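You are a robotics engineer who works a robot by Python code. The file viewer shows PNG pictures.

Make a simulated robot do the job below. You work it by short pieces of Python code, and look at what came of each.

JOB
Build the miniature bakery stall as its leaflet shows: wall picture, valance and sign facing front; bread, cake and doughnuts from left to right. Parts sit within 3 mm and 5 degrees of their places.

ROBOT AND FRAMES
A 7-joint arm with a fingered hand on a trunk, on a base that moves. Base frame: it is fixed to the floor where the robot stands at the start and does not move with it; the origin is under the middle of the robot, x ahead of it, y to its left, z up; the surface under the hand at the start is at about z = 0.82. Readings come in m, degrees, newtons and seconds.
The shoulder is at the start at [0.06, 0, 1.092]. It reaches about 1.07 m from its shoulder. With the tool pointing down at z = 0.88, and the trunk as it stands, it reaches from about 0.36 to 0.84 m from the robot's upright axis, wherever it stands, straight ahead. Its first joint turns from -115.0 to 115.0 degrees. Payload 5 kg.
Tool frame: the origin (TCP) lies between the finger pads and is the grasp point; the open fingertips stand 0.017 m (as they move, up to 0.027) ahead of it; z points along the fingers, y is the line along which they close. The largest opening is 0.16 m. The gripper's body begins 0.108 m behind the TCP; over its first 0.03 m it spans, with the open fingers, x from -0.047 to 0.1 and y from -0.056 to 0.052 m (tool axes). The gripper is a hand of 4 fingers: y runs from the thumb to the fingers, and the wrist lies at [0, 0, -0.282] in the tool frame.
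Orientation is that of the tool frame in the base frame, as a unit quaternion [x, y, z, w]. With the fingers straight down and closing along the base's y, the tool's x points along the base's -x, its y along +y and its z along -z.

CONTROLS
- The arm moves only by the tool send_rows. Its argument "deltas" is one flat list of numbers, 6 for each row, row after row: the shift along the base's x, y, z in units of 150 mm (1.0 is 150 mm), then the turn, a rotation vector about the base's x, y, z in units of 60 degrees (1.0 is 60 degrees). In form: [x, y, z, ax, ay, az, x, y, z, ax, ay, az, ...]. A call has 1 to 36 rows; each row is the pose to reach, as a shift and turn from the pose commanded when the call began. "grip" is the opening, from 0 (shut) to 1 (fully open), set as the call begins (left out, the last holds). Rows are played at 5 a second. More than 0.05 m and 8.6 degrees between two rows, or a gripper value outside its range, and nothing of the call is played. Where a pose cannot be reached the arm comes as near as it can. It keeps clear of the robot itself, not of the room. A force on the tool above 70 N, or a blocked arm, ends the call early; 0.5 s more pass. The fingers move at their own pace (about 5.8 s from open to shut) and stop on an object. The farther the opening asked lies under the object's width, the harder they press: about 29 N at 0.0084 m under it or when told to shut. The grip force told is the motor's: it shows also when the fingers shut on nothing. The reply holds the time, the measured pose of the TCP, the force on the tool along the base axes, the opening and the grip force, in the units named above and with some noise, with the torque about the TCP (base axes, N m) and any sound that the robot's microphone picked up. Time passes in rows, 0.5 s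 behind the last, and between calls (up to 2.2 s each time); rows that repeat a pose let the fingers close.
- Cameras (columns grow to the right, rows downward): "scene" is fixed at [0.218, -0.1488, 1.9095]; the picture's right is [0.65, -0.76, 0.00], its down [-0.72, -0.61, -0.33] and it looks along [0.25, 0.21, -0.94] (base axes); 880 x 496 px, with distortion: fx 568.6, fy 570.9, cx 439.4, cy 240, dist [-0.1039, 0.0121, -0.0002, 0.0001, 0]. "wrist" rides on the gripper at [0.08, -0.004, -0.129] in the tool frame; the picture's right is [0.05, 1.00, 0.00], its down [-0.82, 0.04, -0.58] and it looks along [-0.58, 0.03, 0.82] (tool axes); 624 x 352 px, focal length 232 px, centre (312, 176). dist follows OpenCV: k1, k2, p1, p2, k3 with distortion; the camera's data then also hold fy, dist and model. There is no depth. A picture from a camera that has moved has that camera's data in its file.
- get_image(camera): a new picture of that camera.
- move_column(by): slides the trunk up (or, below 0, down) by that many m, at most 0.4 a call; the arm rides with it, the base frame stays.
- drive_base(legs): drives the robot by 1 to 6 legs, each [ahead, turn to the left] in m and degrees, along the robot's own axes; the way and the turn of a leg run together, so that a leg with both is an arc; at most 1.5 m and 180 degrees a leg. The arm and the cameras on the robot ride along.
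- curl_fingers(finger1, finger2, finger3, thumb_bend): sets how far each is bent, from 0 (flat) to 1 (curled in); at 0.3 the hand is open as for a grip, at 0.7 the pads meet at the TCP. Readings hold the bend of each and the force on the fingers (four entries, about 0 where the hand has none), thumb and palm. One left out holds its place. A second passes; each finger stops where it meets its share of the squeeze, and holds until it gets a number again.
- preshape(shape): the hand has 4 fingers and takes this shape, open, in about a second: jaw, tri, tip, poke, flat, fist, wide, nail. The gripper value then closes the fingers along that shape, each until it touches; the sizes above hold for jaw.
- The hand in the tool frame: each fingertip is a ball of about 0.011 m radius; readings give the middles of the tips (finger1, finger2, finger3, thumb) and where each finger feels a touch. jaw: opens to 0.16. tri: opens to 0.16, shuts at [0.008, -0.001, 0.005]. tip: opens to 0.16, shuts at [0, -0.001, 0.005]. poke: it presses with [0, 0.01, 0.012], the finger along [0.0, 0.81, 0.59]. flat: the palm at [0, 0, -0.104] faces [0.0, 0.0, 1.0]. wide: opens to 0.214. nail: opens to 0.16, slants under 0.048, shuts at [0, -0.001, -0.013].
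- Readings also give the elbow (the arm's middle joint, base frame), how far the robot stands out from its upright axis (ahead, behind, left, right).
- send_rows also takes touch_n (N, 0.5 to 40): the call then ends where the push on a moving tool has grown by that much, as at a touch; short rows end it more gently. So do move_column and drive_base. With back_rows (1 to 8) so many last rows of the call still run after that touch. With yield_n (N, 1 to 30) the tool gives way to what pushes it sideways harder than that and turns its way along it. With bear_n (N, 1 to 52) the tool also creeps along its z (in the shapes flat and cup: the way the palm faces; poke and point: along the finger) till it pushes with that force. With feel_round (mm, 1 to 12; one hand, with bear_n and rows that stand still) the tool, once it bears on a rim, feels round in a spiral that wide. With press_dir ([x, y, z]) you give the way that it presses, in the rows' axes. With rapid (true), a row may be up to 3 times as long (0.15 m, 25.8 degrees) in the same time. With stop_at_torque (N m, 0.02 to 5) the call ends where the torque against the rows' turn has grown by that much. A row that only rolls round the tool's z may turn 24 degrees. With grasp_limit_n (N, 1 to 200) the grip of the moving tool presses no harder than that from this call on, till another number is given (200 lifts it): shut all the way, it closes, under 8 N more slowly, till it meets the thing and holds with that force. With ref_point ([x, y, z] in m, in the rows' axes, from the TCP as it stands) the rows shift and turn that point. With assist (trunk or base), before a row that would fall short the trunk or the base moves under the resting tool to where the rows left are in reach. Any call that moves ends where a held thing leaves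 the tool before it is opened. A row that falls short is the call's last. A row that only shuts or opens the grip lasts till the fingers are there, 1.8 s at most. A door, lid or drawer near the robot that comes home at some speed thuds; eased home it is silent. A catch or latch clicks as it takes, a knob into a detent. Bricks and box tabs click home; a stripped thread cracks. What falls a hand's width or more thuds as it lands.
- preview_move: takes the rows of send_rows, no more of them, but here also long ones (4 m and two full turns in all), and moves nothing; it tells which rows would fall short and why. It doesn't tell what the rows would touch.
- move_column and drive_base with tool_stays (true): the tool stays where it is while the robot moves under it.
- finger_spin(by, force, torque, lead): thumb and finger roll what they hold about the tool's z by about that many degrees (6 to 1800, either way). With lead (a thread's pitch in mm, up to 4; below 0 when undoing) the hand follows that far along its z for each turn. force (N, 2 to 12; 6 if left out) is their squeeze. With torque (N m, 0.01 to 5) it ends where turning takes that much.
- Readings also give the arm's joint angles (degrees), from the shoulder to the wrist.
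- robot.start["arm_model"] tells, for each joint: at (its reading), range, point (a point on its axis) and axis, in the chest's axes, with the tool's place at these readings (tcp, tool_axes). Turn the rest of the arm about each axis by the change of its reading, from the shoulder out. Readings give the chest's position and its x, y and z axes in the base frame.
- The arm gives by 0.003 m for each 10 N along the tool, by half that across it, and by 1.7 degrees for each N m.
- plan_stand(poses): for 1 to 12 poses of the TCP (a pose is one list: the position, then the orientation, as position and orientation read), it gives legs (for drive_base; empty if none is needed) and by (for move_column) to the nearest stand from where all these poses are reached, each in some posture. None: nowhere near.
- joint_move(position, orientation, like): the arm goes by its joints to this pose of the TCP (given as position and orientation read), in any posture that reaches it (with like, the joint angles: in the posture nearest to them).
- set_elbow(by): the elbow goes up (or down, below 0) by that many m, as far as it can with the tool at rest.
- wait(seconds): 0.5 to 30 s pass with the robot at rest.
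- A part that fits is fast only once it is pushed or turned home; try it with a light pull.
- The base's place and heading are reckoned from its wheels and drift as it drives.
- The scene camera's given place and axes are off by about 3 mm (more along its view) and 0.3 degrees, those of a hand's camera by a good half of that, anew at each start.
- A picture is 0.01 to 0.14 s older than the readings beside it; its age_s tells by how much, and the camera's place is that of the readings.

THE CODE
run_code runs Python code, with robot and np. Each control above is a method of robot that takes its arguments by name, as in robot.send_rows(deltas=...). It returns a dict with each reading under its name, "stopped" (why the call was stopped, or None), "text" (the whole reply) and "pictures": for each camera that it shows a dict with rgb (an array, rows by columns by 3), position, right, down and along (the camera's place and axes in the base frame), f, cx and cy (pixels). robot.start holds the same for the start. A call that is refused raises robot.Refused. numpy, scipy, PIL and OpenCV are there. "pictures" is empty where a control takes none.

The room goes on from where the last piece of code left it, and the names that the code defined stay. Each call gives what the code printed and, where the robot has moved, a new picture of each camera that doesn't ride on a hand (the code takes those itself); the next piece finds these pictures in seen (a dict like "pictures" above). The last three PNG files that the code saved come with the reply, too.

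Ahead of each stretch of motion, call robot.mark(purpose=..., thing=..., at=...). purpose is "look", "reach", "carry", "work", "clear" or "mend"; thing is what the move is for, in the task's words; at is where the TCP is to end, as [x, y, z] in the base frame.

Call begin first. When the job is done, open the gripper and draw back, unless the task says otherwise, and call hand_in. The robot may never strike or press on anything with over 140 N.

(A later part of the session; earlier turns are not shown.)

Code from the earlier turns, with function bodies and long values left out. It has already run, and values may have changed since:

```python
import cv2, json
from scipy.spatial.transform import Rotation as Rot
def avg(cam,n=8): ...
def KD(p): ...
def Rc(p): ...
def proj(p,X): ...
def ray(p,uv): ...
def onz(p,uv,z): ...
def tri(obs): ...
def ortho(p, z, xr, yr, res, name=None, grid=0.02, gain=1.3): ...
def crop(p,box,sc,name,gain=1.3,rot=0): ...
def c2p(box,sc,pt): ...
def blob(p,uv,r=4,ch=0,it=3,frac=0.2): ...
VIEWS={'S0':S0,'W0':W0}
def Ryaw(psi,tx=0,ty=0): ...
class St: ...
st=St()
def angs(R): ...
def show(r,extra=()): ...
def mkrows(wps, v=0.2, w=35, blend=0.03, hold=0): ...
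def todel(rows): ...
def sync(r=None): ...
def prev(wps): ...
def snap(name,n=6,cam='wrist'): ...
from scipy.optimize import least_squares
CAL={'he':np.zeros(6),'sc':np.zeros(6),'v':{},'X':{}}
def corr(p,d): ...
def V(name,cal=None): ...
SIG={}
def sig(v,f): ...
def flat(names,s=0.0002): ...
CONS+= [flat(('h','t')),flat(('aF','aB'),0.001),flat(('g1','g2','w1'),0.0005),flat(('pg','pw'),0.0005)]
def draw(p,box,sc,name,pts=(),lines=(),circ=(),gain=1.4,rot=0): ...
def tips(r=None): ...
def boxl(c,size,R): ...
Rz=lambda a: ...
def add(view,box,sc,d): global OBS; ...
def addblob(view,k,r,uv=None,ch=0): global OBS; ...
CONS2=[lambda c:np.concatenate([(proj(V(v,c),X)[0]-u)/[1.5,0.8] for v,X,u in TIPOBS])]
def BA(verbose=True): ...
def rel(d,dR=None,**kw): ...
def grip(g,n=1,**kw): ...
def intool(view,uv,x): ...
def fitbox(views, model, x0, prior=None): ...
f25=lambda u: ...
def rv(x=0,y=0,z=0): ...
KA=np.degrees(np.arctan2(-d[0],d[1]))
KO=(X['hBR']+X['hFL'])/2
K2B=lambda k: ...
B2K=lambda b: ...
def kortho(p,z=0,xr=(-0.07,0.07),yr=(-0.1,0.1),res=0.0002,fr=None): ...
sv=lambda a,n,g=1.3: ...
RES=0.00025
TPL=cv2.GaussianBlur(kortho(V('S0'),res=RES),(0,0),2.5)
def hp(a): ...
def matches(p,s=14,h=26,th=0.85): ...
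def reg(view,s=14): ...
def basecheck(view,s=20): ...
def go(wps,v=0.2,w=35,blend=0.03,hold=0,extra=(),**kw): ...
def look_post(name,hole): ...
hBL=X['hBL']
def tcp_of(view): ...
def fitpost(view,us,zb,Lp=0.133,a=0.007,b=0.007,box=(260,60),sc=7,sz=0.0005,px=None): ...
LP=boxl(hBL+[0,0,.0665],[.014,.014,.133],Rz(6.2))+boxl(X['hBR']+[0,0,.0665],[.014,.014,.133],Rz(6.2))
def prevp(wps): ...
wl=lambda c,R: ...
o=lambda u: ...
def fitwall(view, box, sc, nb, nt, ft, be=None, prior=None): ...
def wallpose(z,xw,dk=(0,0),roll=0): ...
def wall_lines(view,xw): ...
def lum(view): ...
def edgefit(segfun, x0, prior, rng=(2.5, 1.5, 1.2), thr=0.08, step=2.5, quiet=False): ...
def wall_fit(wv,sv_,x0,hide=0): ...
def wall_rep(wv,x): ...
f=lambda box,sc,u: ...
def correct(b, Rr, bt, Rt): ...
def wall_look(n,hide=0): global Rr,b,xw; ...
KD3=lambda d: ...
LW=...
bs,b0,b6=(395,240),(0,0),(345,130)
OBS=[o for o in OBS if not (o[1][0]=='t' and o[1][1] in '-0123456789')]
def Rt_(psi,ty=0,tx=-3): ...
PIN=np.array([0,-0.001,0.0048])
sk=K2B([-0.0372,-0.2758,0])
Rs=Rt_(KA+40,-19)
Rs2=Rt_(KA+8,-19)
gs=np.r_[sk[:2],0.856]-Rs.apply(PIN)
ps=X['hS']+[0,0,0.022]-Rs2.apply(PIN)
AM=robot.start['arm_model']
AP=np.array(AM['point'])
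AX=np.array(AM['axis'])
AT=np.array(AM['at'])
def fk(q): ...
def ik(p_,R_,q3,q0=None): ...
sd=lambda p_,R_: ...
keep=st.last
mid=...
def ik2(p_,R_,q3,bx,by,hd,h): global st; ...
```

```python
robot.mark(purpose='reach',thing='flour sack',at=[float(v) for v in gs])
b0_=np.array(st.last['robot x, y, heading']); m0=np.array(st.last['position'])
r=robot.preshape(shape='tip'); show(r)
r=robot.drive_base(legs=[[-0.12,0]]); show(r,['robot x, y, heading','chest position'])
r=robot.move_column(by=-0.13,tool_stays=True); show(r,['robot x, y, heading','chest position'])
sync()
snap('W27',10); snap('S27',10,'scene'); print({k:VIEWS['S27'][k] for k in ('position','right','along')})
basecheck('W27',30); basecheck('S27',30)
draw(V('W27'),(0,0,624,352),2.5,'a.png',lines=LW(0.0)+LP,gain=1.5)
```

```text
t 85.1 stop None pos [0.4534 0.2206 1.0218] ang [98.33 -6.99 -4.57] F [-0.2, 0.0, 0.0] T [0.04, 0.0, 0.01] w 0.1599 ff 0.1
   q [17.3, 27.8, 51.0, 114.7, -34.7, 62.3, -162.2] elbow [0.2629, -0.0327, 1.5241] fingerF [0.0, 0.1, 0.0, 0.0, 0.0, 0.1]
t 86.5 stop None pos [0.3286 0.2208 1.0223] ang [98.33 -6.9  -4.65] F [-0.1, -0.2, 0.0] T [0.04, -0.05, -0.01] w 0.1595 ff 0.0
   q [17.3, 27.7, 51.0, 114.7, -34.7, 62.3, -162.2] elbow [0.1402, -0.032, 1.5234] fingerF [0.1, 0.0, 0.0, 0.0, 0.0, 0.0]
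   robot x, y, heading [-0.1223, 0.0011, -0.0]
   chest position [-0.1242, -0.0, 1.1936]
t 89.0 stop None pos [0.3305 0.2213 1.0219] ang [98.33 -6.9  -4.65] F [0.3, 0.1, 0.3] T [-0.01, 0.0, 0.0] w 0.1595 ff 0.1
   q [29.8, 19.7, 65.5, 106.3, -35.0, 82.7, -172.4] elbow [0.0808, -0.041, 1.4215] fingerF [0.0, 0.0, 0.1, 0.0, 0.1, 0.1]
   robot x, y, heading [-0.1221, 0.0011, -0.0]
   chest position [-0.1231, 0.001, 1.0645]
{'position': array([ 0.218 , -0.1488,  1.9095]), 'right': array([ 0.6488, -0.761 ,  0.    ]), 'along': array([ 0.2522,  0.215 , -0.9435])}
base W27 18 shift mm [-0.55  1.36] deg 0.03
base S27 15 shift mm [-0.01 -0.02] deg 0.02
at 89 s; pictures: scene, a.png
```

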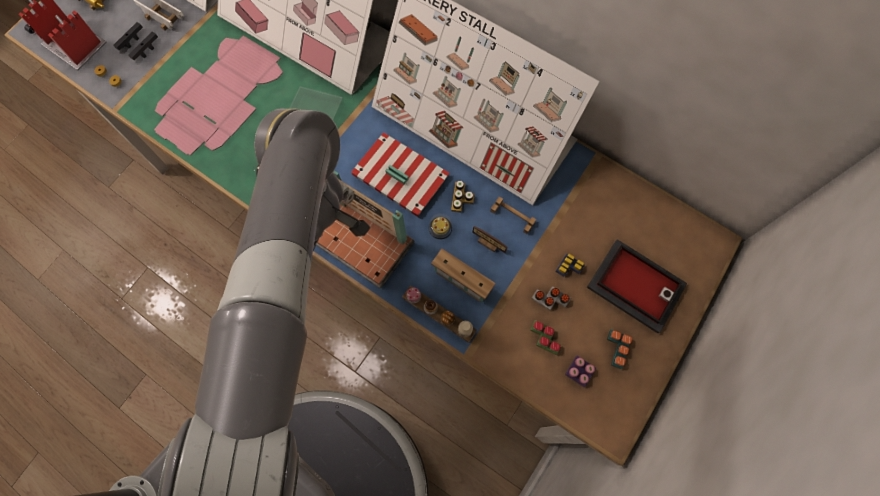

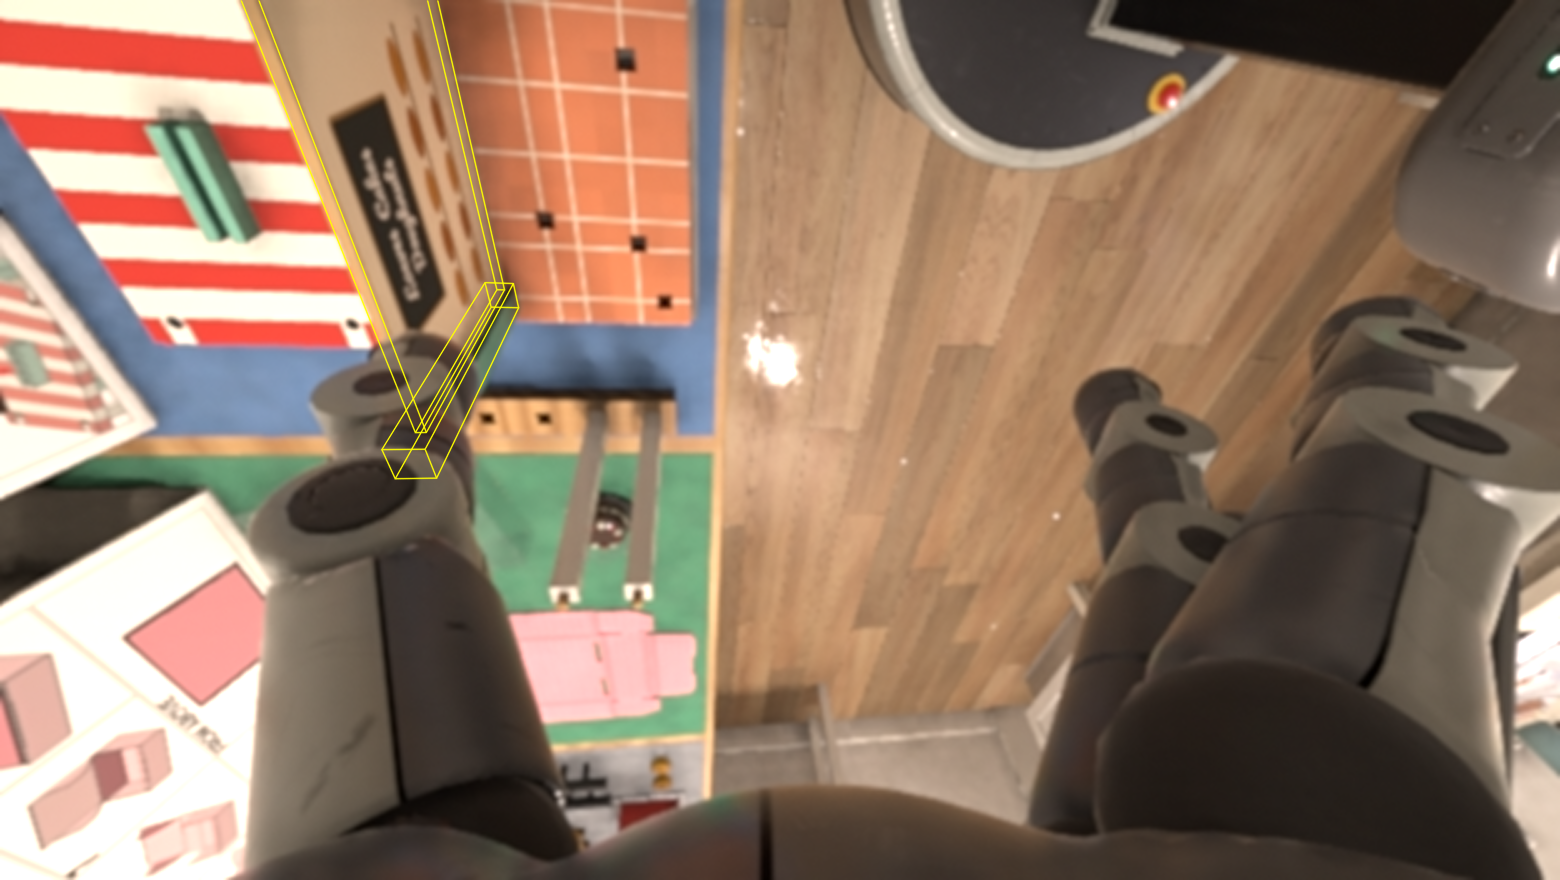

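```python
Rs=Rt_(KA+38,-19); gs=np.r_[sk[:2],0.855]-Rs.apply(PIN)
print([ik(gs,Rs,q3) for q3 in (45,65)])
wps=[([0.355,0.08,1.0],Rt_(KA+48,-12)),(gs+[-0.005,0.0,0.09],Rs),(gs+[0,0,0.05],Rs)]
t=robot.preview_move(deltas=todel([(np.array(a),b_) for a,b_ in wps+[(gs,Rs),(gs+[0,0,.08],Rs),(ps+[-.03,0,.06],Rs2),(ps,Rs2)]]))['text']; print(t)
if t.startswith('every'):
    r=go(wps,v=[0.1,0.08,0.05],w=30,grip=0.044/0.16,extra=['fingertips'])
    snap('W28',10); crop(VIEWS['W28'],(0,0,624,352),2.5,'a.png',1.4); reg('W28'); snap('S28',6,'scene')
    crop(VIEWS['W28'],(240,60,420,200),8,'b.png',1.5)
```

```text
[(array([  58.,   26.,   45.,  124.,   -9.,   35., -160.]), np.float64(0.0), array([ 0.0647, -0.1477,  1.4005])), (array([  73.,   37.,   65.,  124.,  -39.,   39., -137.]), np.float64(0.0), array([ 0.0452, -0.224 ,  1.3629]))]
every row is in reach
fingertips at the last pose, as now bent (base frame): [[0.356, 0.361, 0.882], [0.399, 0.338, 0.869], [0.411, 0.376, 0.901], [0.446, 0.161, 0.863]]
t 93.9 stop None pos [ 0.4013 -0.0616  0.911 ] ang [ 45.49  -3.13 -19.04] F [0.0, 0.1, 0.5] T [-0.03, 0.04, 0.04] w 0.0432 ff 0.2
   q [76.7, 30.4, 69.3, 122.0, -28.7, 45.6, -146.7] elbow [0.0218, -0.1918, 1.3893] fingerF [0.0, 0.1, 0.0, 0.0, 0.0, 0.0]
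   fingertips [[0.0303, 0.1241, -0.0149], [-0.0001, 0.0327, 0.006], [-0.03, 0.1252, -0.0147], [0.0, -0.0352, 0.0042]]
no reg 0
at 94 s; pictures: scene, a.png, b.png
```

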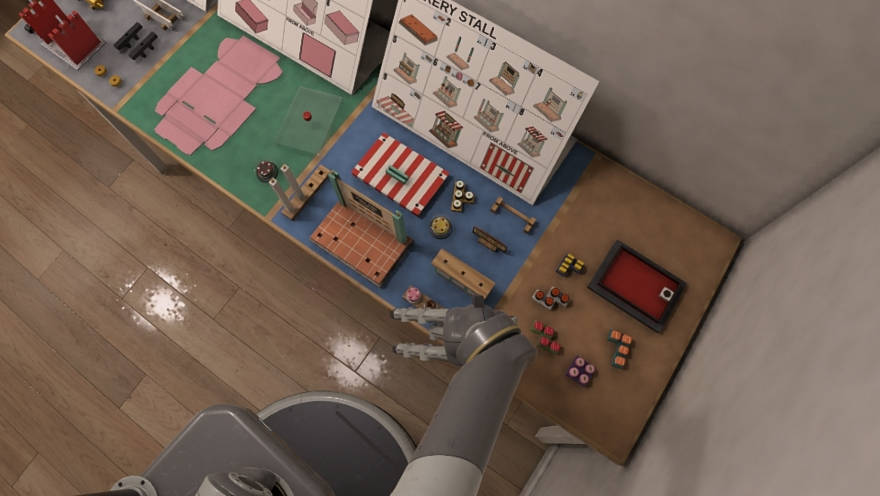

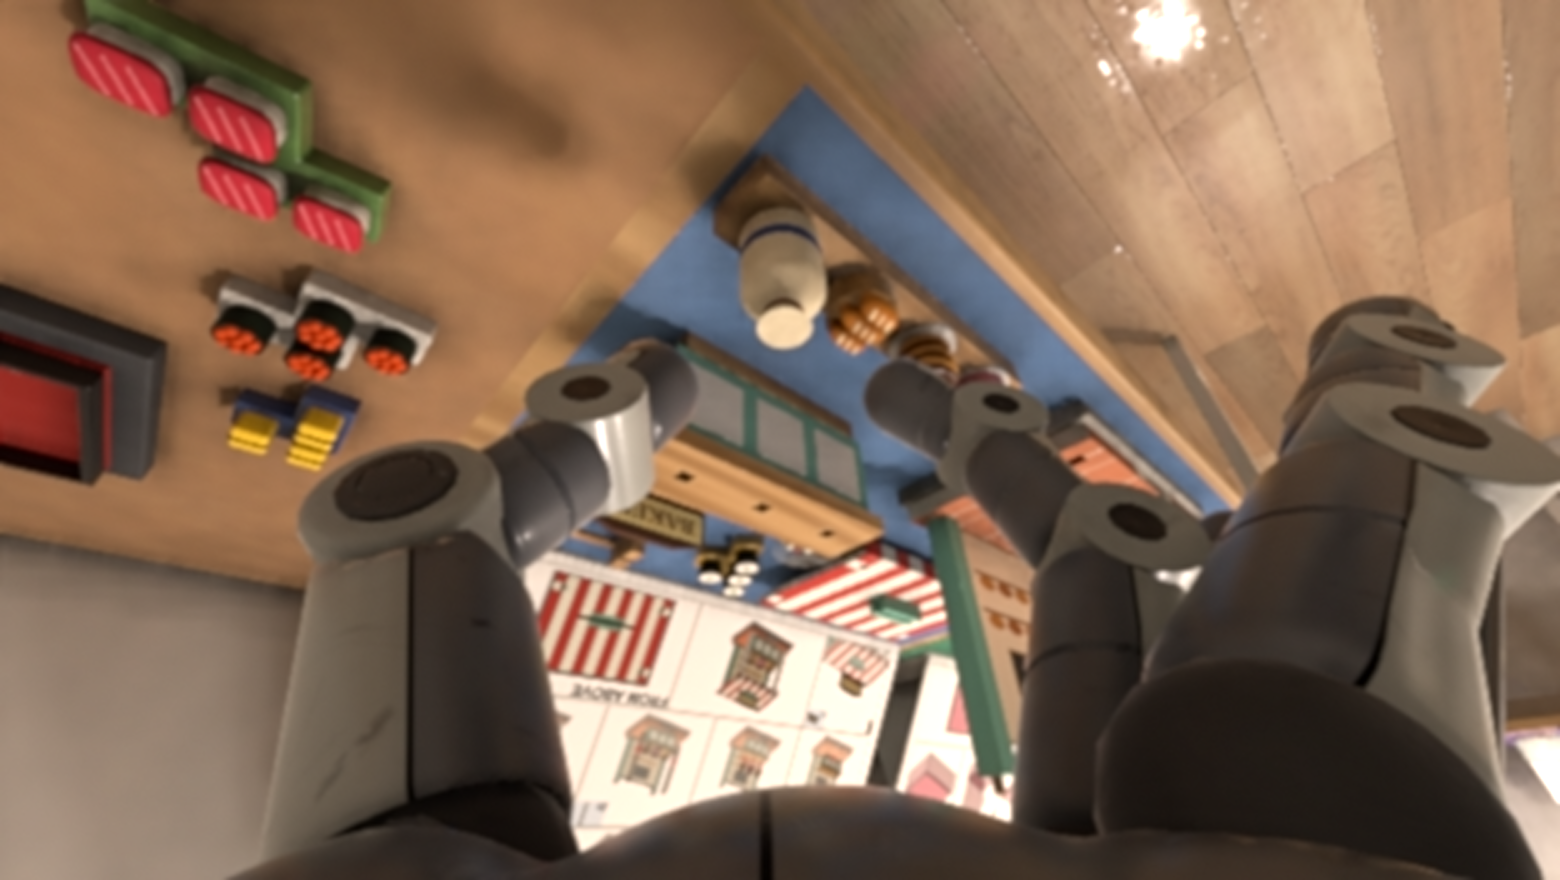

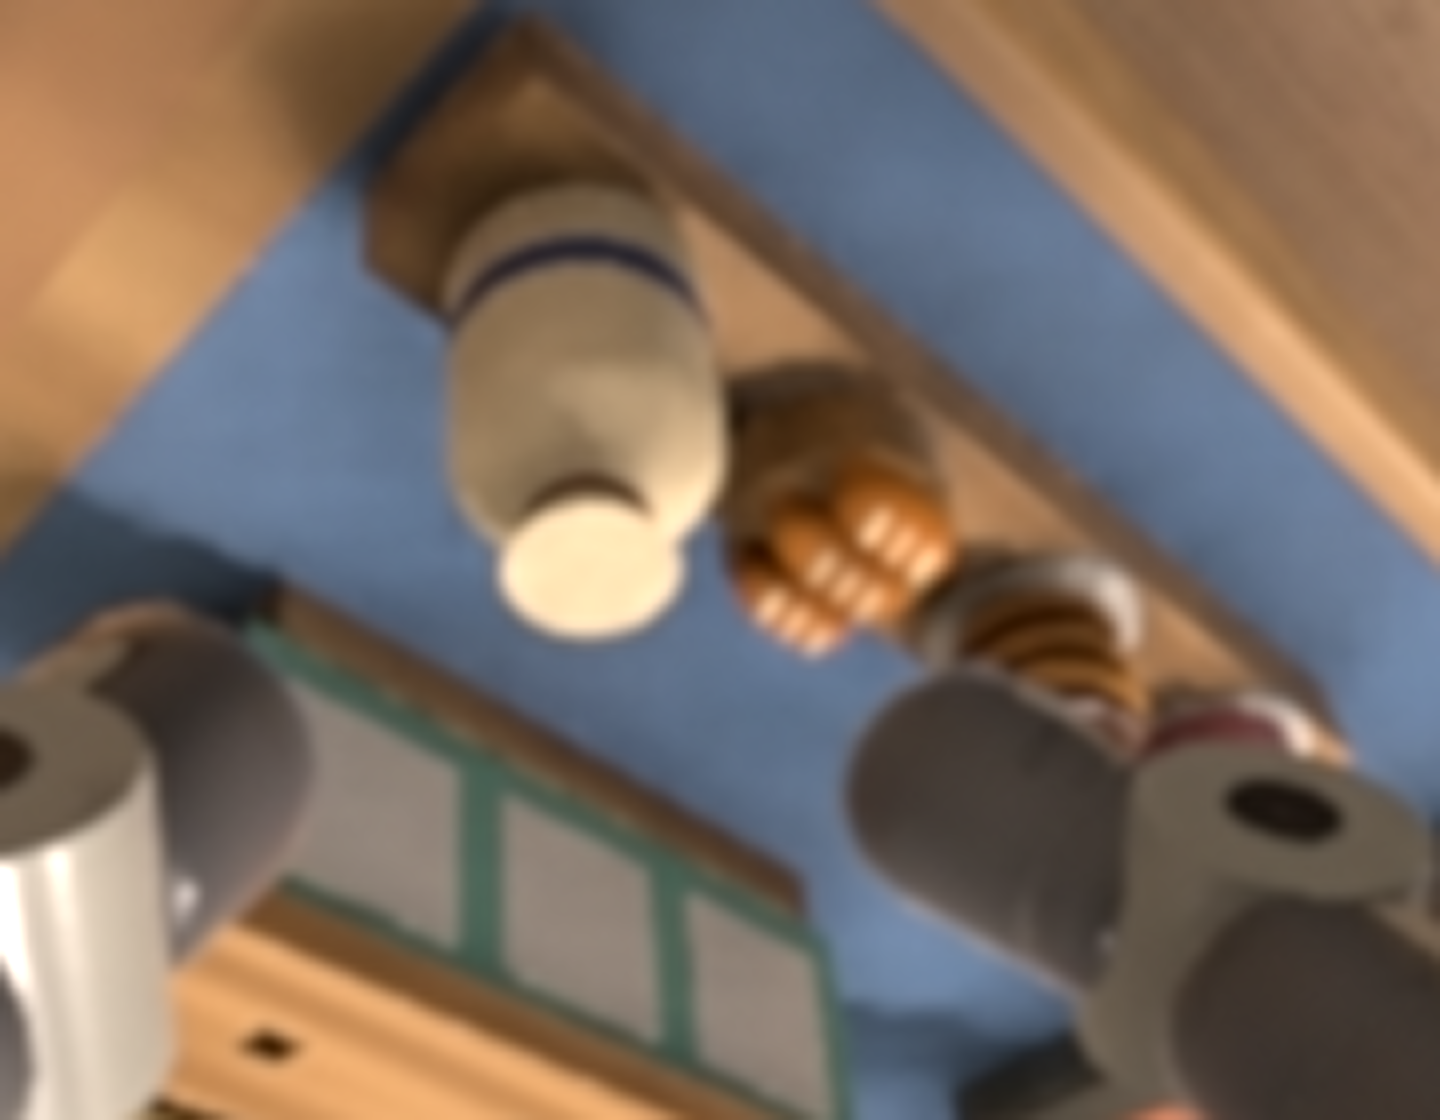

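```python
def ring(c,r,R=None,n=48):
    t=np.linspace(0,2*np.pi,n); Q=np.c_[r*np.cos(t),r*np.sin(t),0*t]
    return np.array(c)+(Q if R is None else R.apply(Q))
bb=(240,60)
add('W28',bb,8,{'sack':(591,568),'bread':(843,588),'trFR':(535,72),'trBR':(365,262)})
add('S16',bs,10,{'trFR':(738,1017),'trBR':(818,905),'trFL':(72,567)})
for k,u in [('cR',(684,477)),('cM',(762,508)),('cL',(827,534))]: addblob('W28',k,5,f25(u))
addblob('W28','hFR',4,f25((1080,459))); addblob('S0','hFR',4,proj(V('S0'),K2B([-.0422,-.0722,0]))[0]); SIG[('W28','hFR')]=0.4
for k in ['trFR','trBR','trFL','sack','dn','bread']: SIG[k]=0.6
CONS[0]=flat(('h',))
OBS=[o for o in OBS if o[1] not in ('ccFL','ccBL')]
BA(['c','s','b','d','tr','hFR','hS']); print(CAL['v']['W28'])
X=CAL['X']; s_=X['sack']
draw(V('W28'),(270,60,370,160),10,'a.png',lines=[ring([s_[0],s_[1],z],r) for z,r in [(0.8335,.014),(.8445,.0142),(.862,.014),(s_[2],.0075)]],gain=1.6)
```

```text
W28 cR [273.21 190.34] off [-0.09 -0.16]
W28 cM [304.58 202.52] off [ 0.08 -0.38]
W28 cL [330.71 212.84] off [ 0.21 -0.46]
W28 hFR [429.21 184.33] off [-2.49  1.03]
S0 hFR [376.82 273.47] off [ 0.01 -0.07]
cost 43.6 n 157 he mm/mrad [-0.6  1.3  0.7 -1.9 -3.3  4.4] +- [0.4 0.6 0.8 1.6 1.3 1.2] sc [ 0.5 -0.4 -4.   4.3  3.3  7.9]
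bread [ 0.3998 -0.0176  0.8544] [0.5 0.6 0.9] S16:0.2 W0:0.2 W6:0.4 W28:0.2
cL [0.4731 0.0496 0.884 ] [0.4 0.4 0.8] S16:0.1 W0:0.1 W6:0.2 W5:0.1 W13:0.2 W28:0.5
cM [0.477  0.0099 0.8839] [0.4 0.4 0.8] S16:0.1 W0:0.2 W13:0.2 W28:0.2
cR [ 0.4812 -0.03    0.8838] [0.5 0.5 0.8] S16:0.1 W0:0.2 W28:0.1
cake [0.3918 0.062  0.8536] [0.7 1.  1.8] S16:0.1 W0:0.1
ccBR [ 0.5013 -0.049   0.8844] [0.9 1.2 1.7] S16:0.3 W0:0.2
ccFR [ 0.4653 -0.0522  0.884 ] [0.8 1.2 1.6] S16:0.3 W0:0.3
dn [0.3951 0.0215 0.8555] [0.7 0.9 1.5] S16:0.4 W0:0.4 W6:0.2
hFR [0.3782 0.1439 0.8442] [0.4 0.4 0.8] W28:0.7 S0:0.1
hS [0.4231 0.2509 0.8442] [0.3 0.2 0.8] S0:0.0 W0:0.0 W1:0.1 W2:0.0 W5:0.1 W6:0.0
sack [ 0.4031 -0.0576  0.8786] [0.6 0.6 0.9] S16:0.5 W0:0.3 W6:0.9 W28:0.2
trBL [0.4048 0.0819 0.8328] [0.7 0.8 1.6] S16:0.4 W0:0.3 W6:0.6
trBR [ 0.4178 -0.0742  0.8347] [1.4 1.2 2.7] W28:0.1 S16:0.3
trFR [ 0.3918 -0.0758  0.8318] [1.3 1.3 3.2] W28:0.1 S16:0.3
[-0.0004  0.0002 -0.0001 -0.0004 -0.0008 -0.0002]
at 94 s; pictures: a.png
```

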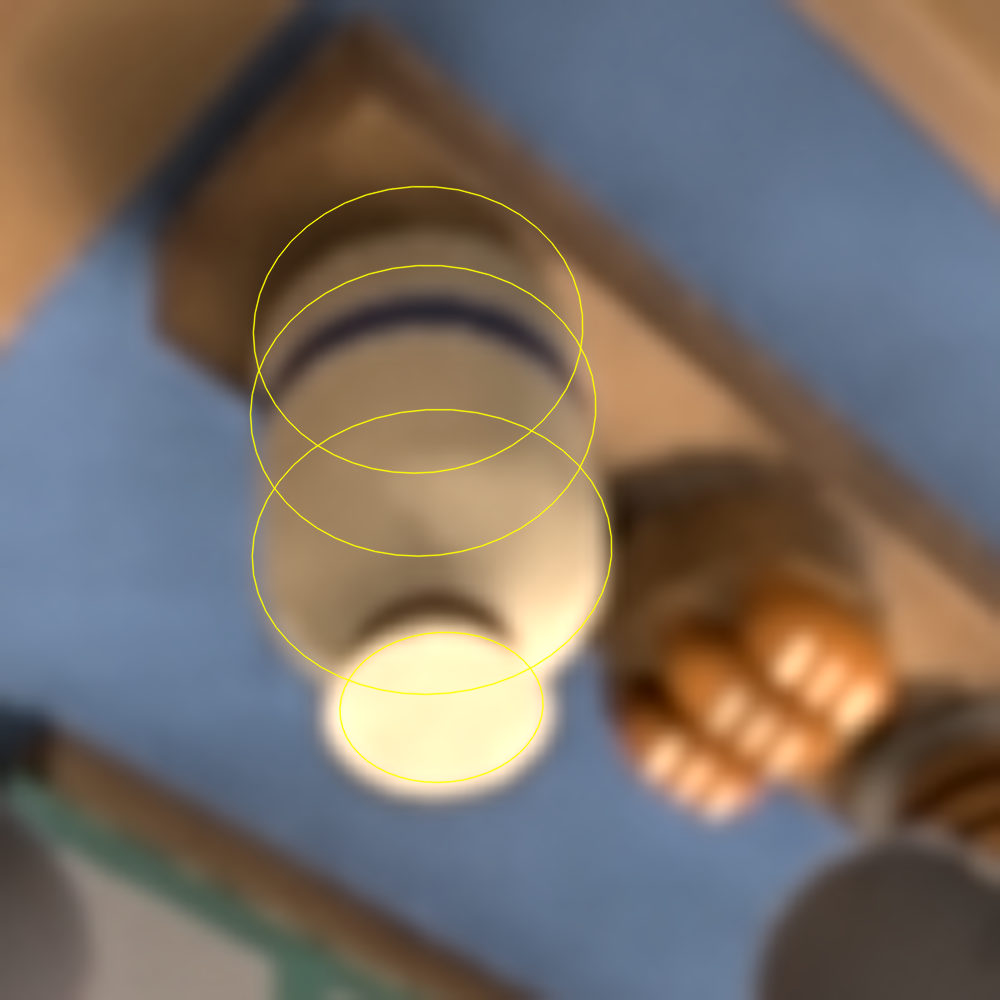

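```python
import time
def rekit():
    global KO,KA,TPL,X,LP,hBL
    X=CAL['X']; d=X['hBL']-X['hBR']+X['hFL']-X['hFR']; KA=np.degrees(np.arctan2(-d[0],d[1])); KO=np.mean([X[k] for k in ('hBL','hBR','hFL','hFR')],0)
    TPL=cv2.GaussianBlur(kortho(V('S0'),res=RES),(0,0),2.5); hBL=X['hBL']
    LP=boxl(hBL+[0,0,.0665],[.014,.014,.133],Rz(KA))+boxl(X['hBR']+[0,0,.0665],[.014,.014,.133],Rz(KA)); print('kit',KO,KA,np.linalg.norm(d)/2)
CAL['G']=np.zeros(3); GC=np.array([-0.122,0,0])
def Gp(p_,G): return GC+Rot.from_rotvec([0,0,G[2]]).apply(p_-GC)+[G[0],G[1],0]
def V(name,cal=None):
    cal=cal or CAL; p=VIEWS[name]
    if name[0]=='S': return corr(p,cal['sc'])
    q=corr(p,cal['he']+cal['v'].get(name,0)); q['cx']=311.5; q['cy']=175.5
    if int(name[1:])>=27:
        G=cal.get('G',CAL['G']); q['position']=Gp(q['position'],G); q['right'],q['down'],q['along']=Rot.from_rotvec([0,0,G[2]]).apply(Rc(q))
    return q
def tcp_of(view):
    p0=V(view,{'he':CAL['he'],'v':{},'G':np.zeros(3)}); p1=V(view); dR=Rot.from_matrix(Rc(p1).T@Rc(p0))
    return p1['position']+dR.apply(VIEWS[view]['tcp']-p0['position']), dR*Rot.from_quat(VIEWS[view]['quat'])
def addtiles(v,nmax=10):
    m=matches(V(v))
    if len(m)>nmax: m=m[np.round(np.linspace(0,len(m)-1,nmax)).astype(int)]
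    for k0,k1 in m:
        nm='ht%d_%d'%(round(k0[0]*1e3),round(k0[1]*1e3))
        s0=[o for o in OBS if o[0]=='S0' and o[1]==nm]
        if not s0: OBS.append(('S0',nm,proj(V('S0'),K2B(k0))[0])); dk=0
        else: dk=B2K(onz(V('S0'),s0[0][2],KO[2])[0])-k0
        OBS.append((v,nm,proj(V(v),K2B(k1+dk))[0]))
def BA(verbose=True):
    from collections import Counter
    cnt=Counter(f for v,f,u in OBS); fs=sorted(f for f in cnt if cnt[f]>=2); ob=[o for o in OBS if o[1] in fs]
    vs=sorted({v for v,f,u in ob if v[0]=='W'}); allv=sorted({v for v,f,u in ob})
    X0=[CAL['X'][f] if f in CAL['X'] else tri([(V(v),u) for v,g,u in ob if g==f])[0] for f in fs]
    x0=np.r_[CAL['he'],CAL['sc'],CAL['G'],np.ravel([CAL['v'].get(v,np.zeros(6)) for v in vs]),np.ravel(X0)]; n0=15+6*len(vs)
    by={v:(np.array([fs.index(f) for vv,f,u in ob if vv==v]),np.array([u for vv,f,u in ob if vv==v]),np.array([sig(vv,f) for vv,f,u in ob if vv==v])) for v in allv}
    def un(x):
        XA=x[n0:].reshape(-1,3)
        return {'he':x[:6],'sc':x[6:12],'G':x[12:15],'v':{v:x[15+6*i:21+6*i] for i,v in enumerate(vs)},'X':dict(zip(fs,XA)),'XA':XA}
    def res(x):
        c=un(x); r=[x[:n0]/np.r_[[.0018]*3,[.003]*3,.003,.003,.005,[.0055]*3,.002,.002,.003,np.tile([.0004]*3+[.0014]*3,len(vs))]]
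        for v in allv:
            i,u,s=by[v]; r.append(((proj(V(v,c),c['XA'][i])-u)/s[:,None]).ravel())
        for f in CONS: r.append(np.atleast_1d(f(c['X'])))
        for f in CONS2: r.append(np.atleast_1d(f(c)))
        return np.concatenate(r)
    s=least_squares(res,x0,loss='soft_l1',f_scale=2,x_scale=1e-3,max_nfev=5); old=CAL['v']; CAL.update(un(s.x)); CAL['v']={**old,**CAL['v']}
    sd=np.sqrt(np.diag(np.linalg.pinv(s.jac.T@s.jac))); CAL['sd']=un(sd)
    print('cost',round(s.cost,1),'n',len(s.fun)-len(x0),'he mm/mrad',np.round(CAL['he']*1e3,1),'+-',np.round(sd[:6]*1e3,1),'sc',np.round(CAL['sc']*1e3,1),'G',np.round(CAL['G']*1e3,1))
    for f in fs:
        if verbose is True or (verbose and f.startswith(tuple(verbose))): print(f,CAL['X'][f],np.round(CAL['sd']['X'][f]*1e3,1),' '.join('%s:%.1f'%(v,np.linalg.norm(proj(V(v),CAL['X'][f])[0]-u)) for v,g,u in ob if g==f))
rekit()
add('W28',(0,0),2.5,{'hFR':(1080,459)}); addblob('W13','hFR',5,f25((405,1))); OBS.pop()
for v in ['W0','W1','W2','W5','W6','W8','W9','W11','W13','W14','W16','W21','W22','W24','W26','W27']: addtiles(v,8)
t0=time.time(); BA(['c','s','b','d','tr','hF','hB','hS']); print(time.time()-t0); rekit()
for k in ['sack','bread','dn','cake','cL','cM','cR','trBL','trBR','trFR','hS']: print(k,np.round(B2K(X[k])*1e3,1))
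```

```text
kit [0.4124 0.2197 0.8441] 5.972888520099904 0.1438526516190613
W13 hFR [162.15   1.18] off [0.45 1.08]
cost 1418.0 n 413 he mm/mrad [-0.6  1.3  0.7 -1.9 -3.3  4.4] +- [0.4 0.6 0.7 1.5 1.4 1.5] sc [ 0.5 -0.4 -4.   4.3  3.3  7.9] G [0. 0. 0.]
bread [ 0.3998 -0.0176  0.8544] [0.6 0.6 1. ] S16:0.2 W0:0.2 W6:0.4 W28:0.2
cL [0.4731 0.0496 0.884 ] [0.4 0.4 0.8] S16:0.1 W0:0.1 W6:0.2 W5:0.1 W13:0.2 W28:0.5
cM [0.477  0.0099 0.8839] [0.5 0.5 0.9] S16:0.1 W0:0.2 W13:0.2 W28:0.2
cR [ 0.4812 -0.03    0.8838] [0.6 0.5 0.9] S16:0.1 W0:0.2 W28:0.1
cake [0.3918 0.062  0.8536] [0.7 1.  1.8] S16:0.1 W0:0.1
ccBR [ 0.5013 -0.049   0.8844] [0.9 1.2 1.7] S16:0.3 W0:0.2
ccFR [ 0.4653 -0.0522  0.884 ] [0.9 1.2 1.6] S16:0.3 W0:0.3
dn [0.3951 0.0215 0.8555] [0.7 0.9 1.5] S16:0.4 W0:0.4 W6:0.2
hBL [0.4466 0.2956 0.8441] [0.2 0.2 0.8] S0:0.1 W0:0.1 W1:0.1 W2:0.1 W6:0.0
hBR [0.4615 0.1524 0.8441] [0.3 0.3 0.9] S0:0.1 W0:0.1 W1:0.0 W2:0.1 W5:0.1 W6:0.5
hFL [0.3631 0.2869 0.8442] [0.4 0.4 1. ] S0:0.1 W6:0.0
hFR [0.3782 0.1439 0.8442] [0.5 0.5 1.2] S0:0.1 W28:2.1
hS [0.4231 0.2509 0.8442] [0.2 0.2 0.8] S0:0.0 W0:0.0 W1:0.1 W2:0.0 W5:0.1 W6:0.0
sack [ 0.4031 -0.0576  0.8786] [0.7 0.6 0.9] S16:0.5 W0:0.3 W6:0.9 W28:0.2
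trBL [0.4048 0.0819 0.8328] [0.7 0.8 1.6] S16:0.4 W0:0.3 W6:0.6
trBR [ 0.4178 -0.0742  0.8347] [1.5 1.2 2.8] W28:0.1 S16:0.3
trFR [ 0.3918 -0.0758  0.8318] [1.3 1.4 3.3] W28:0.1 S16:0.3
0.6503293514251709
kit [0.4124 0.2197 0.8441] 5.972888520099904 0.1438526516190613
sack [ -38.  -274.8   34.4]
bread [ -37.2 -234.7   10.3]
dn [ -37.7 -195.3   11.4]
cake [ -36.8 -154.7    9.5]
cL [  42.7 -175.5   39.9]
cM [  42.4 -215.3   39.7]
cR [  42.5 -255.4   39.7]
trBL [ -21.9 -136.3  -11.3]
trBR [ -25.1 -292.8   -9.4]
trFR [ -51.2 -291.7  -12.3]
hS [14. 30.  0.]
at 94 s; pictures: none, as the robot has not moved
```

```python
import scipy.optimize as so
def least_squares(f,x0,**k):
    if 'max_nfev' in k:
        x0=so.least_squares(f,x0,x_scale=1e-3,max_nfev=8).x; k['max_nfev']=30
    return so.least_squares(f,x0,**k)
t0=time.time(); BA(['c','s','b','d','tr','hF','hB','hS']); print(time.time()-t0); rekit()
for k in ['sack','bread','dn','cake','cL','cM','cR','trBL','trBR','trFR','hS','rk1']: print(k,np.round(B2K(X[k])*1e3,1))
for k,v in CAL['v'].items(): print(k,np.round(v*1e3,1),end='; ')
s_=X['sack']
draw(V('W28'),(270,60,370,160),10,'a.png',lines=[ring([s_[0],s_[1],z],r) for z,r in [(0.8345,.012),(.8485,.0135),(.862,.0135),(s_[2],.008)]],gain=1.6)
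```

```text
cost 87.7 n 413 he mm/mrad [-0.2  1.4  0.1 -1.1 -3.1  1.7] +- [0.3 0.5 0.7 1.3 1.3 1.5] sc [ 0.  -1.1 -7.2  3.8  4.1  6. ] G [ 1.  -0.3 -1. ]
bread [ 0.4002 -0.0183  0.8547] [0.6 0.6 1. ] S16:0.2 W0:0.1 W6:0.3 W28:0.2
cL [0.4735 0.0492 0.8841] [0.4 0.4 0.8] S16:0.1 W0:0.2 W6:0.1 W5:0.1 W13:0.3 W28:0.1
cM [0.4775 0.0094 0.884 ] [0.5 0.5 0.9] S16:0.1 W0:0.3 W13:0.2 W28:0.1
cR [ 0.4818 -0.0306  0.8842] [0.6 0.5 0.9] S16:0.1 W0:0.1 W28:0.0
cake [0.3919 0.0614 0.8539] [0.7 1.  1.8] S16:0.1 W0:0.1
ccBR [ 0.5018 -0.0496  0.8847] [0.9 1.2 1.7] S16:0.3 W0:0.2
ccFR [ 0.4657 -0.0529  0.8843] [0.9 1.2 1.6] S16:0.4 W0:0.3
dn [0.3953 0.0208 0.8556] [0.7 0.9 1.5] S16:0.4 W0:0.4 W6:0.3
hBL [0.4463 0.2956 0.8444] [0.2 0.2 0.8] S0:0.1 W0:0.1 W1:0.1 W2:0.1 W6:0.1
hBR [0.4615 0.1522 0.8444] [0.3 0.3 0.8] S0:0.1 W0:0.1 W1:0.0 W2:0.1 W5:0.1 W6:0.7
hFL [0.3627 0.2867 0.8445] [0.3 0.3 0.8] S0:0.0 W6:0.0
hFR [0.3775 0.1434 0.8445] [0.4 0.4 0.8] S0:0.1 W28:0.8
hS [0.4229 0.2508 0.8445] [0.2 0.2 0.8] S0:0.0 W0:0.0 W1:0.1 W2:0.1 W5:0.1 W6:0.0
sack [ 0.4036 -0.0583  0.8789] [0.7 0.6 0.9] S16:0.5 W0:0.3 W6:1.0 W28:0.3
trBL [0.4048 0.0813 0.8329] [0.7 0.8 1.6] S16:0.4 W0:0.4 W6:0.6
trBR [ 0.4181 -0.0752  0.8358] [1.5 1.2 2.8] W28:0.1 S16:0.2
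trFR [ 0.392  -0.0769  0.8331] [1.3 1.3 3.2] W28:0.1 S16:0.2
4.323221445083618
kit [0.412  0.2194 0.8445] 5.964896725672497 0.1440998810363112
sack [ -37.2 -275.4   34.5]
bread [ -36.4 -235.3   10.2]
dn [ -37.2 -195.9   11.1]
cake [ -36.4 -155.1    9.4]
cL [  43.5 -175.8   39.7]
cM [  43.3 -215.7   39.5]
cR [  43.4 -256.    39.7]
trBL [ -21.5 -136.6  -11.6]
trBR [ -24.5 -293.7   -8.7]
trFR [ -50.6 -292.7  -11.4]
hS [14.1 30.   0. ]
rk1 [ 71.5 159.6  -8.2]
W0 [-0.2  0.2  0.4 -0.7  0.7  0.9]; W1 [ 0.4 -0.1 -0.  -0.6 -0.   0.1]; W13 [ 0.4 -0.4 -0.4  1.  -0.8  1.7]; W2 [ 0.   0.6 -0.3 -0.1 -0.2 -1.5]; W28 [-0.3  0.3  0.2 -1.1 -1.9  0.6]; W5 [-0.1 -0.3  0.1  0.7  0.7  0.9]; W6 [-0.2  0.1 -0.  -1.  -0.   0.3]; W11 [ 0.1  0.4  0.3 -0.9  1.2 -0.5]; W14 [-0.2  0.2 -0.2 -0.3 -0.4 -0.7]; W16 [ 0.3 -0.3 -0.3  1.5  0.7  0.2]; W21 [-0.2 -0.3 -0.2  1.5 -0.7 -0.7]; W22 [-0.5  0.2  0.1 -0.7 -2.4 -0.8]; W24 [ 0.1  0.   0.1 -0.3  0.6 -0.1]; W26 [-0.2 -0.4  0.1  1.3 -0.5 -1.1]; W27 [ 0.4  0.1 -0.1 -0.2  1.3  0.7]; W8 [ 0.2 -0.3  0.2  0.7  0.7  0.7]; W9 [ 0.   0.3  0.1 -0.7 -0.2 -0.2];
at 94 s; pictures: a.png
```

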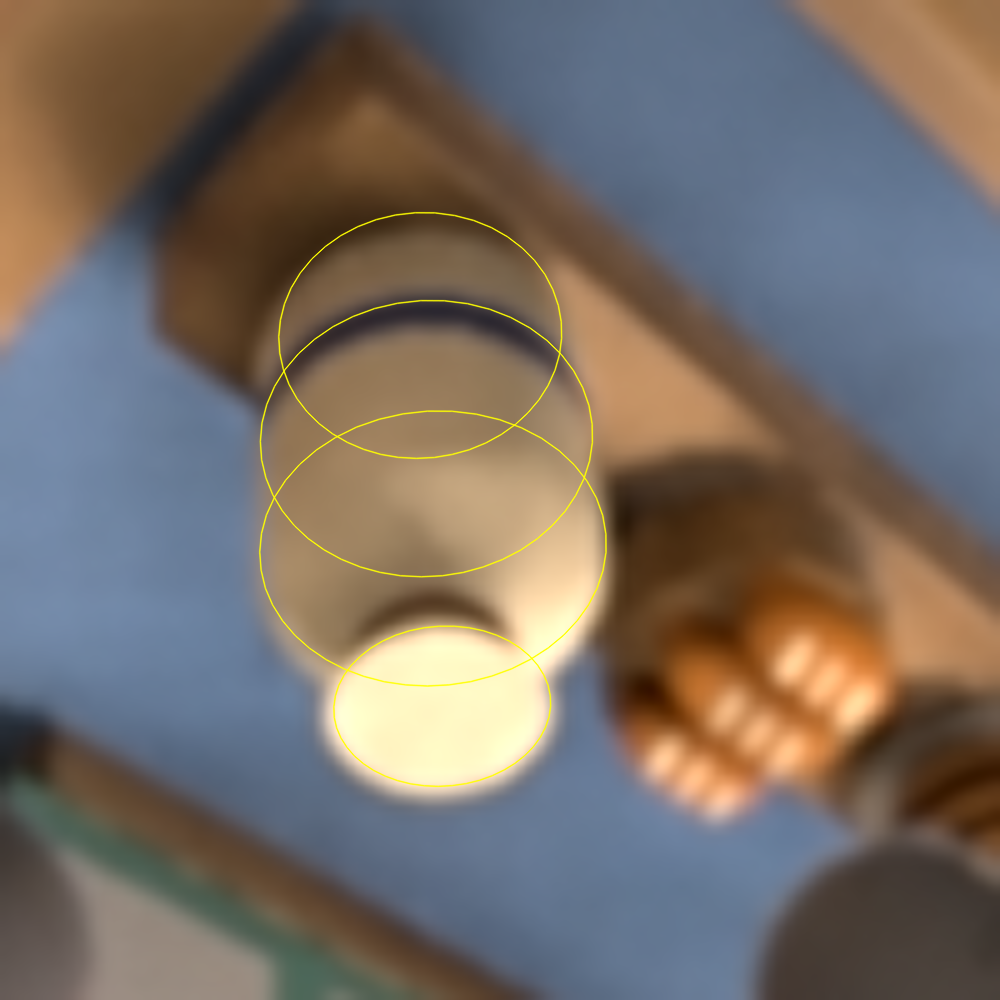

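```python
def toward(view,pt,Rt=None):
    t,R=tcp_of(view); return st.p+(np.array(pt)-t),(st.R if Rt is None else Rt*R.inv()*st.R)
t,R=tcp_of('W28'); print(t,st.p)
gs=np.r_[s_[:2],0.855]-R.apply(PIN); pn,_=toward('W28',gs)
r=go([(pn+[0,0,0.035],st.R),(pn,st.R)],v=0.05,grip=0.04/0.16,extra=['fingertips'])
snap('W29',10); T=tips()
SK=lambda c,R=None:[ring(np.array(c)+(Rot.identity() if R is None else R).apply([0,0,z]),r,R) for z,r in [(0,.0115),(.015,.0138),(.0444,.0085)]]
sb=np.r_[s_[:2],s_[2]-.0444]
draw(V('W29'),(250,90,380,210),9,'a.png',lines=SK(sb),gain=1.7); t,R=tcp_of('W29'); print(R.inv().apply(np.r_[s_[:2],0.855]-t))
```

```text
[ 0.4029 -0.0624  0.9112] [ 0.4035 -0.0596  0.9096]
t 95.7 stop None pos [ 0.4021 -0.058   0.8581] ang [ 45.38  -3.1  -19.15] F [0.9, 0.3, -0.5] T [0.03, -0.01, 0.04] w 0.0405 ff 0.2
   q [70.1, 34.4, 61.6, 124.0, -32.0, 37.6, -141.4] elbow [0.0497, -0.2072, 1.3723] fingerF [0.1, 0.0, 0.0, 0.1, 0.0, 0.0]
   fingertips [[0.0312, 0.125, -0.0149], [0.0002, 0.0311, 0.0055], [-0.03, 0.1252, -0.0147], [-0.0001, -0.0322, 0.0043]]
[ 0.0003 -0.0002  0.0032]
at 96 s; pictures: scene, a.png
```

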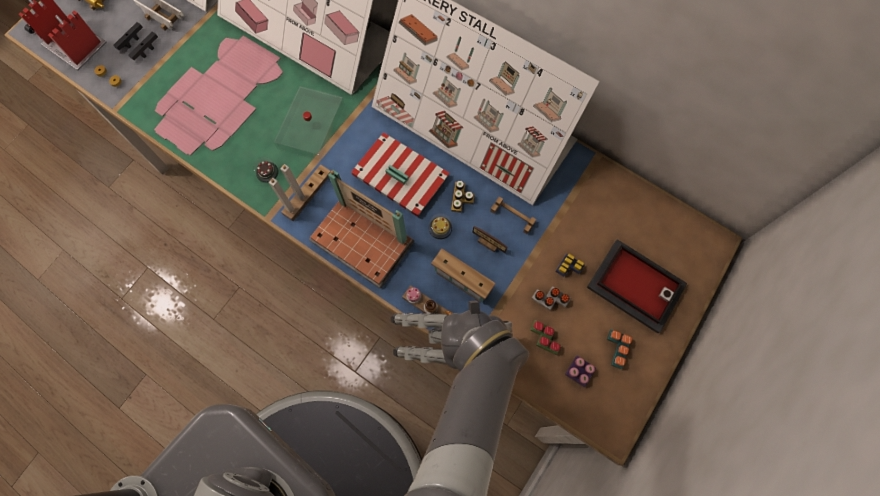

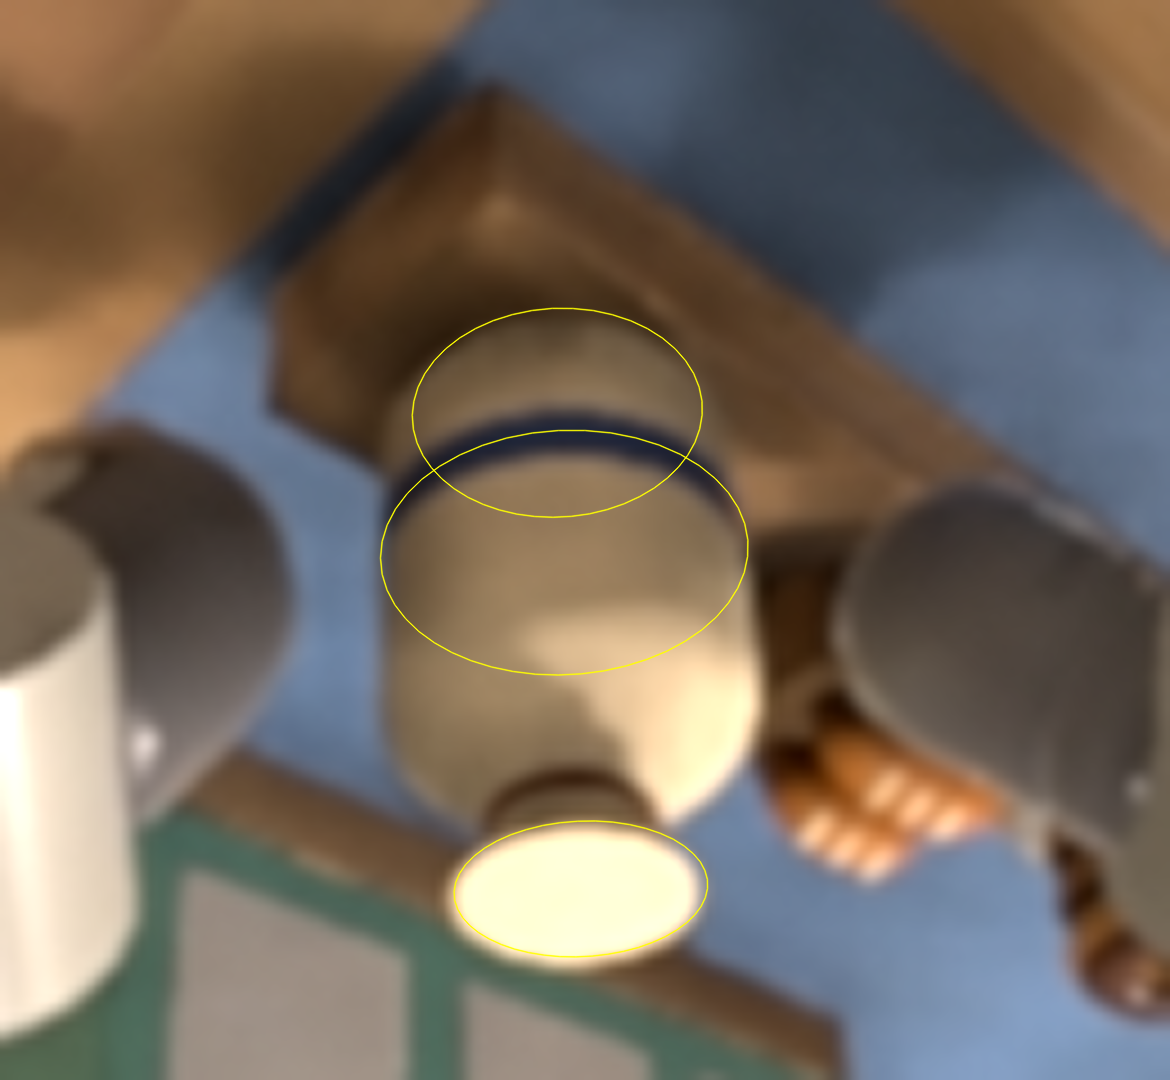

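```python
r=grip(0,1,grasp_limit_n=8); print(r.get('touch'))
snap('W30',8)
robot.mark(purpose='carry',thing='flour sack',at=[float(v) for v in ps])
if r['finger_force']>3:
    r=go([(st.p+[0,0,0.014],st.R),(st.p+[0,0,0.06],st.R)],v=[0.025,0.07],extra=['fingertips','touch'])
snap('W31',8)
def strip(names,box,sc,name='a.png',g=1.6):
    sv(cv2.resize(np.hstack([VIEWS[n]['rgbf'][box[1]:box[3],box[0]:box[2]] for n in names]),None,fx=sc,fy=sc,interpolation=cv2.INTER_CUBIC),name,g)
strip(['W29','W30','W31'],(275,100,355,210),6.5)
```

```text
t 97.4 stop None pos [ 0.4018 -0.0579  0.8584] ang [ 45.36  -3.   -19.1 ] F [0.1, -0.1, 0.5] T [-0.03, 0.01, 0.01] w 0.0236 ff 7.8
   q [70.1, 34.4, 61.6, 124.0, -32.0, 37.6, -141.4] elbow [0.0497, -0.2072, 1.3723] fingerF [0.0, 7.2, 0.1, 0.0, 7.1, 0.1]
   fingertips [[0.0294, 0.1107, -0.0042], [0.0, 0.0211, 0.0059], [-0.0299, 0.1118, -0.0039], [0.0002, -0.0245, 0.0041]]
[None, [-0.0011, 0.013, 0.0063], None, [0.0007, -0.0142, 0.0041]]
t 99.3 stop None pos [ 0.4018 -0.0564  0.9174] ang [ 45.34  -2.85 -19.16] F [-0.5, 0.4, -0.7] T [0.0, -0.03, -0.01] w 0.0236 ff 8.2
   q [76.9, 28.6, 69.7, 122.0, -26.5, 46.1, -147.9] elbow [0.0145, -0.184, 1.3943] fingerF [0.1, 7.1, 0.0, 0.0, 7.2, 0.0]
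   fingertips [[0.0299, 0.0946, 0.0037], [0.0, 0.0211, 0.0059], [-0.0303, 0.0968, 0.0046], [0.0002, -0.0245, 0.0041]]
   touch [None, [-0.0011, 0.0117, 0.0051], None, [0.0014, -0.0142, 0.004]]
at 99 s; pictures: scene, a.png
```

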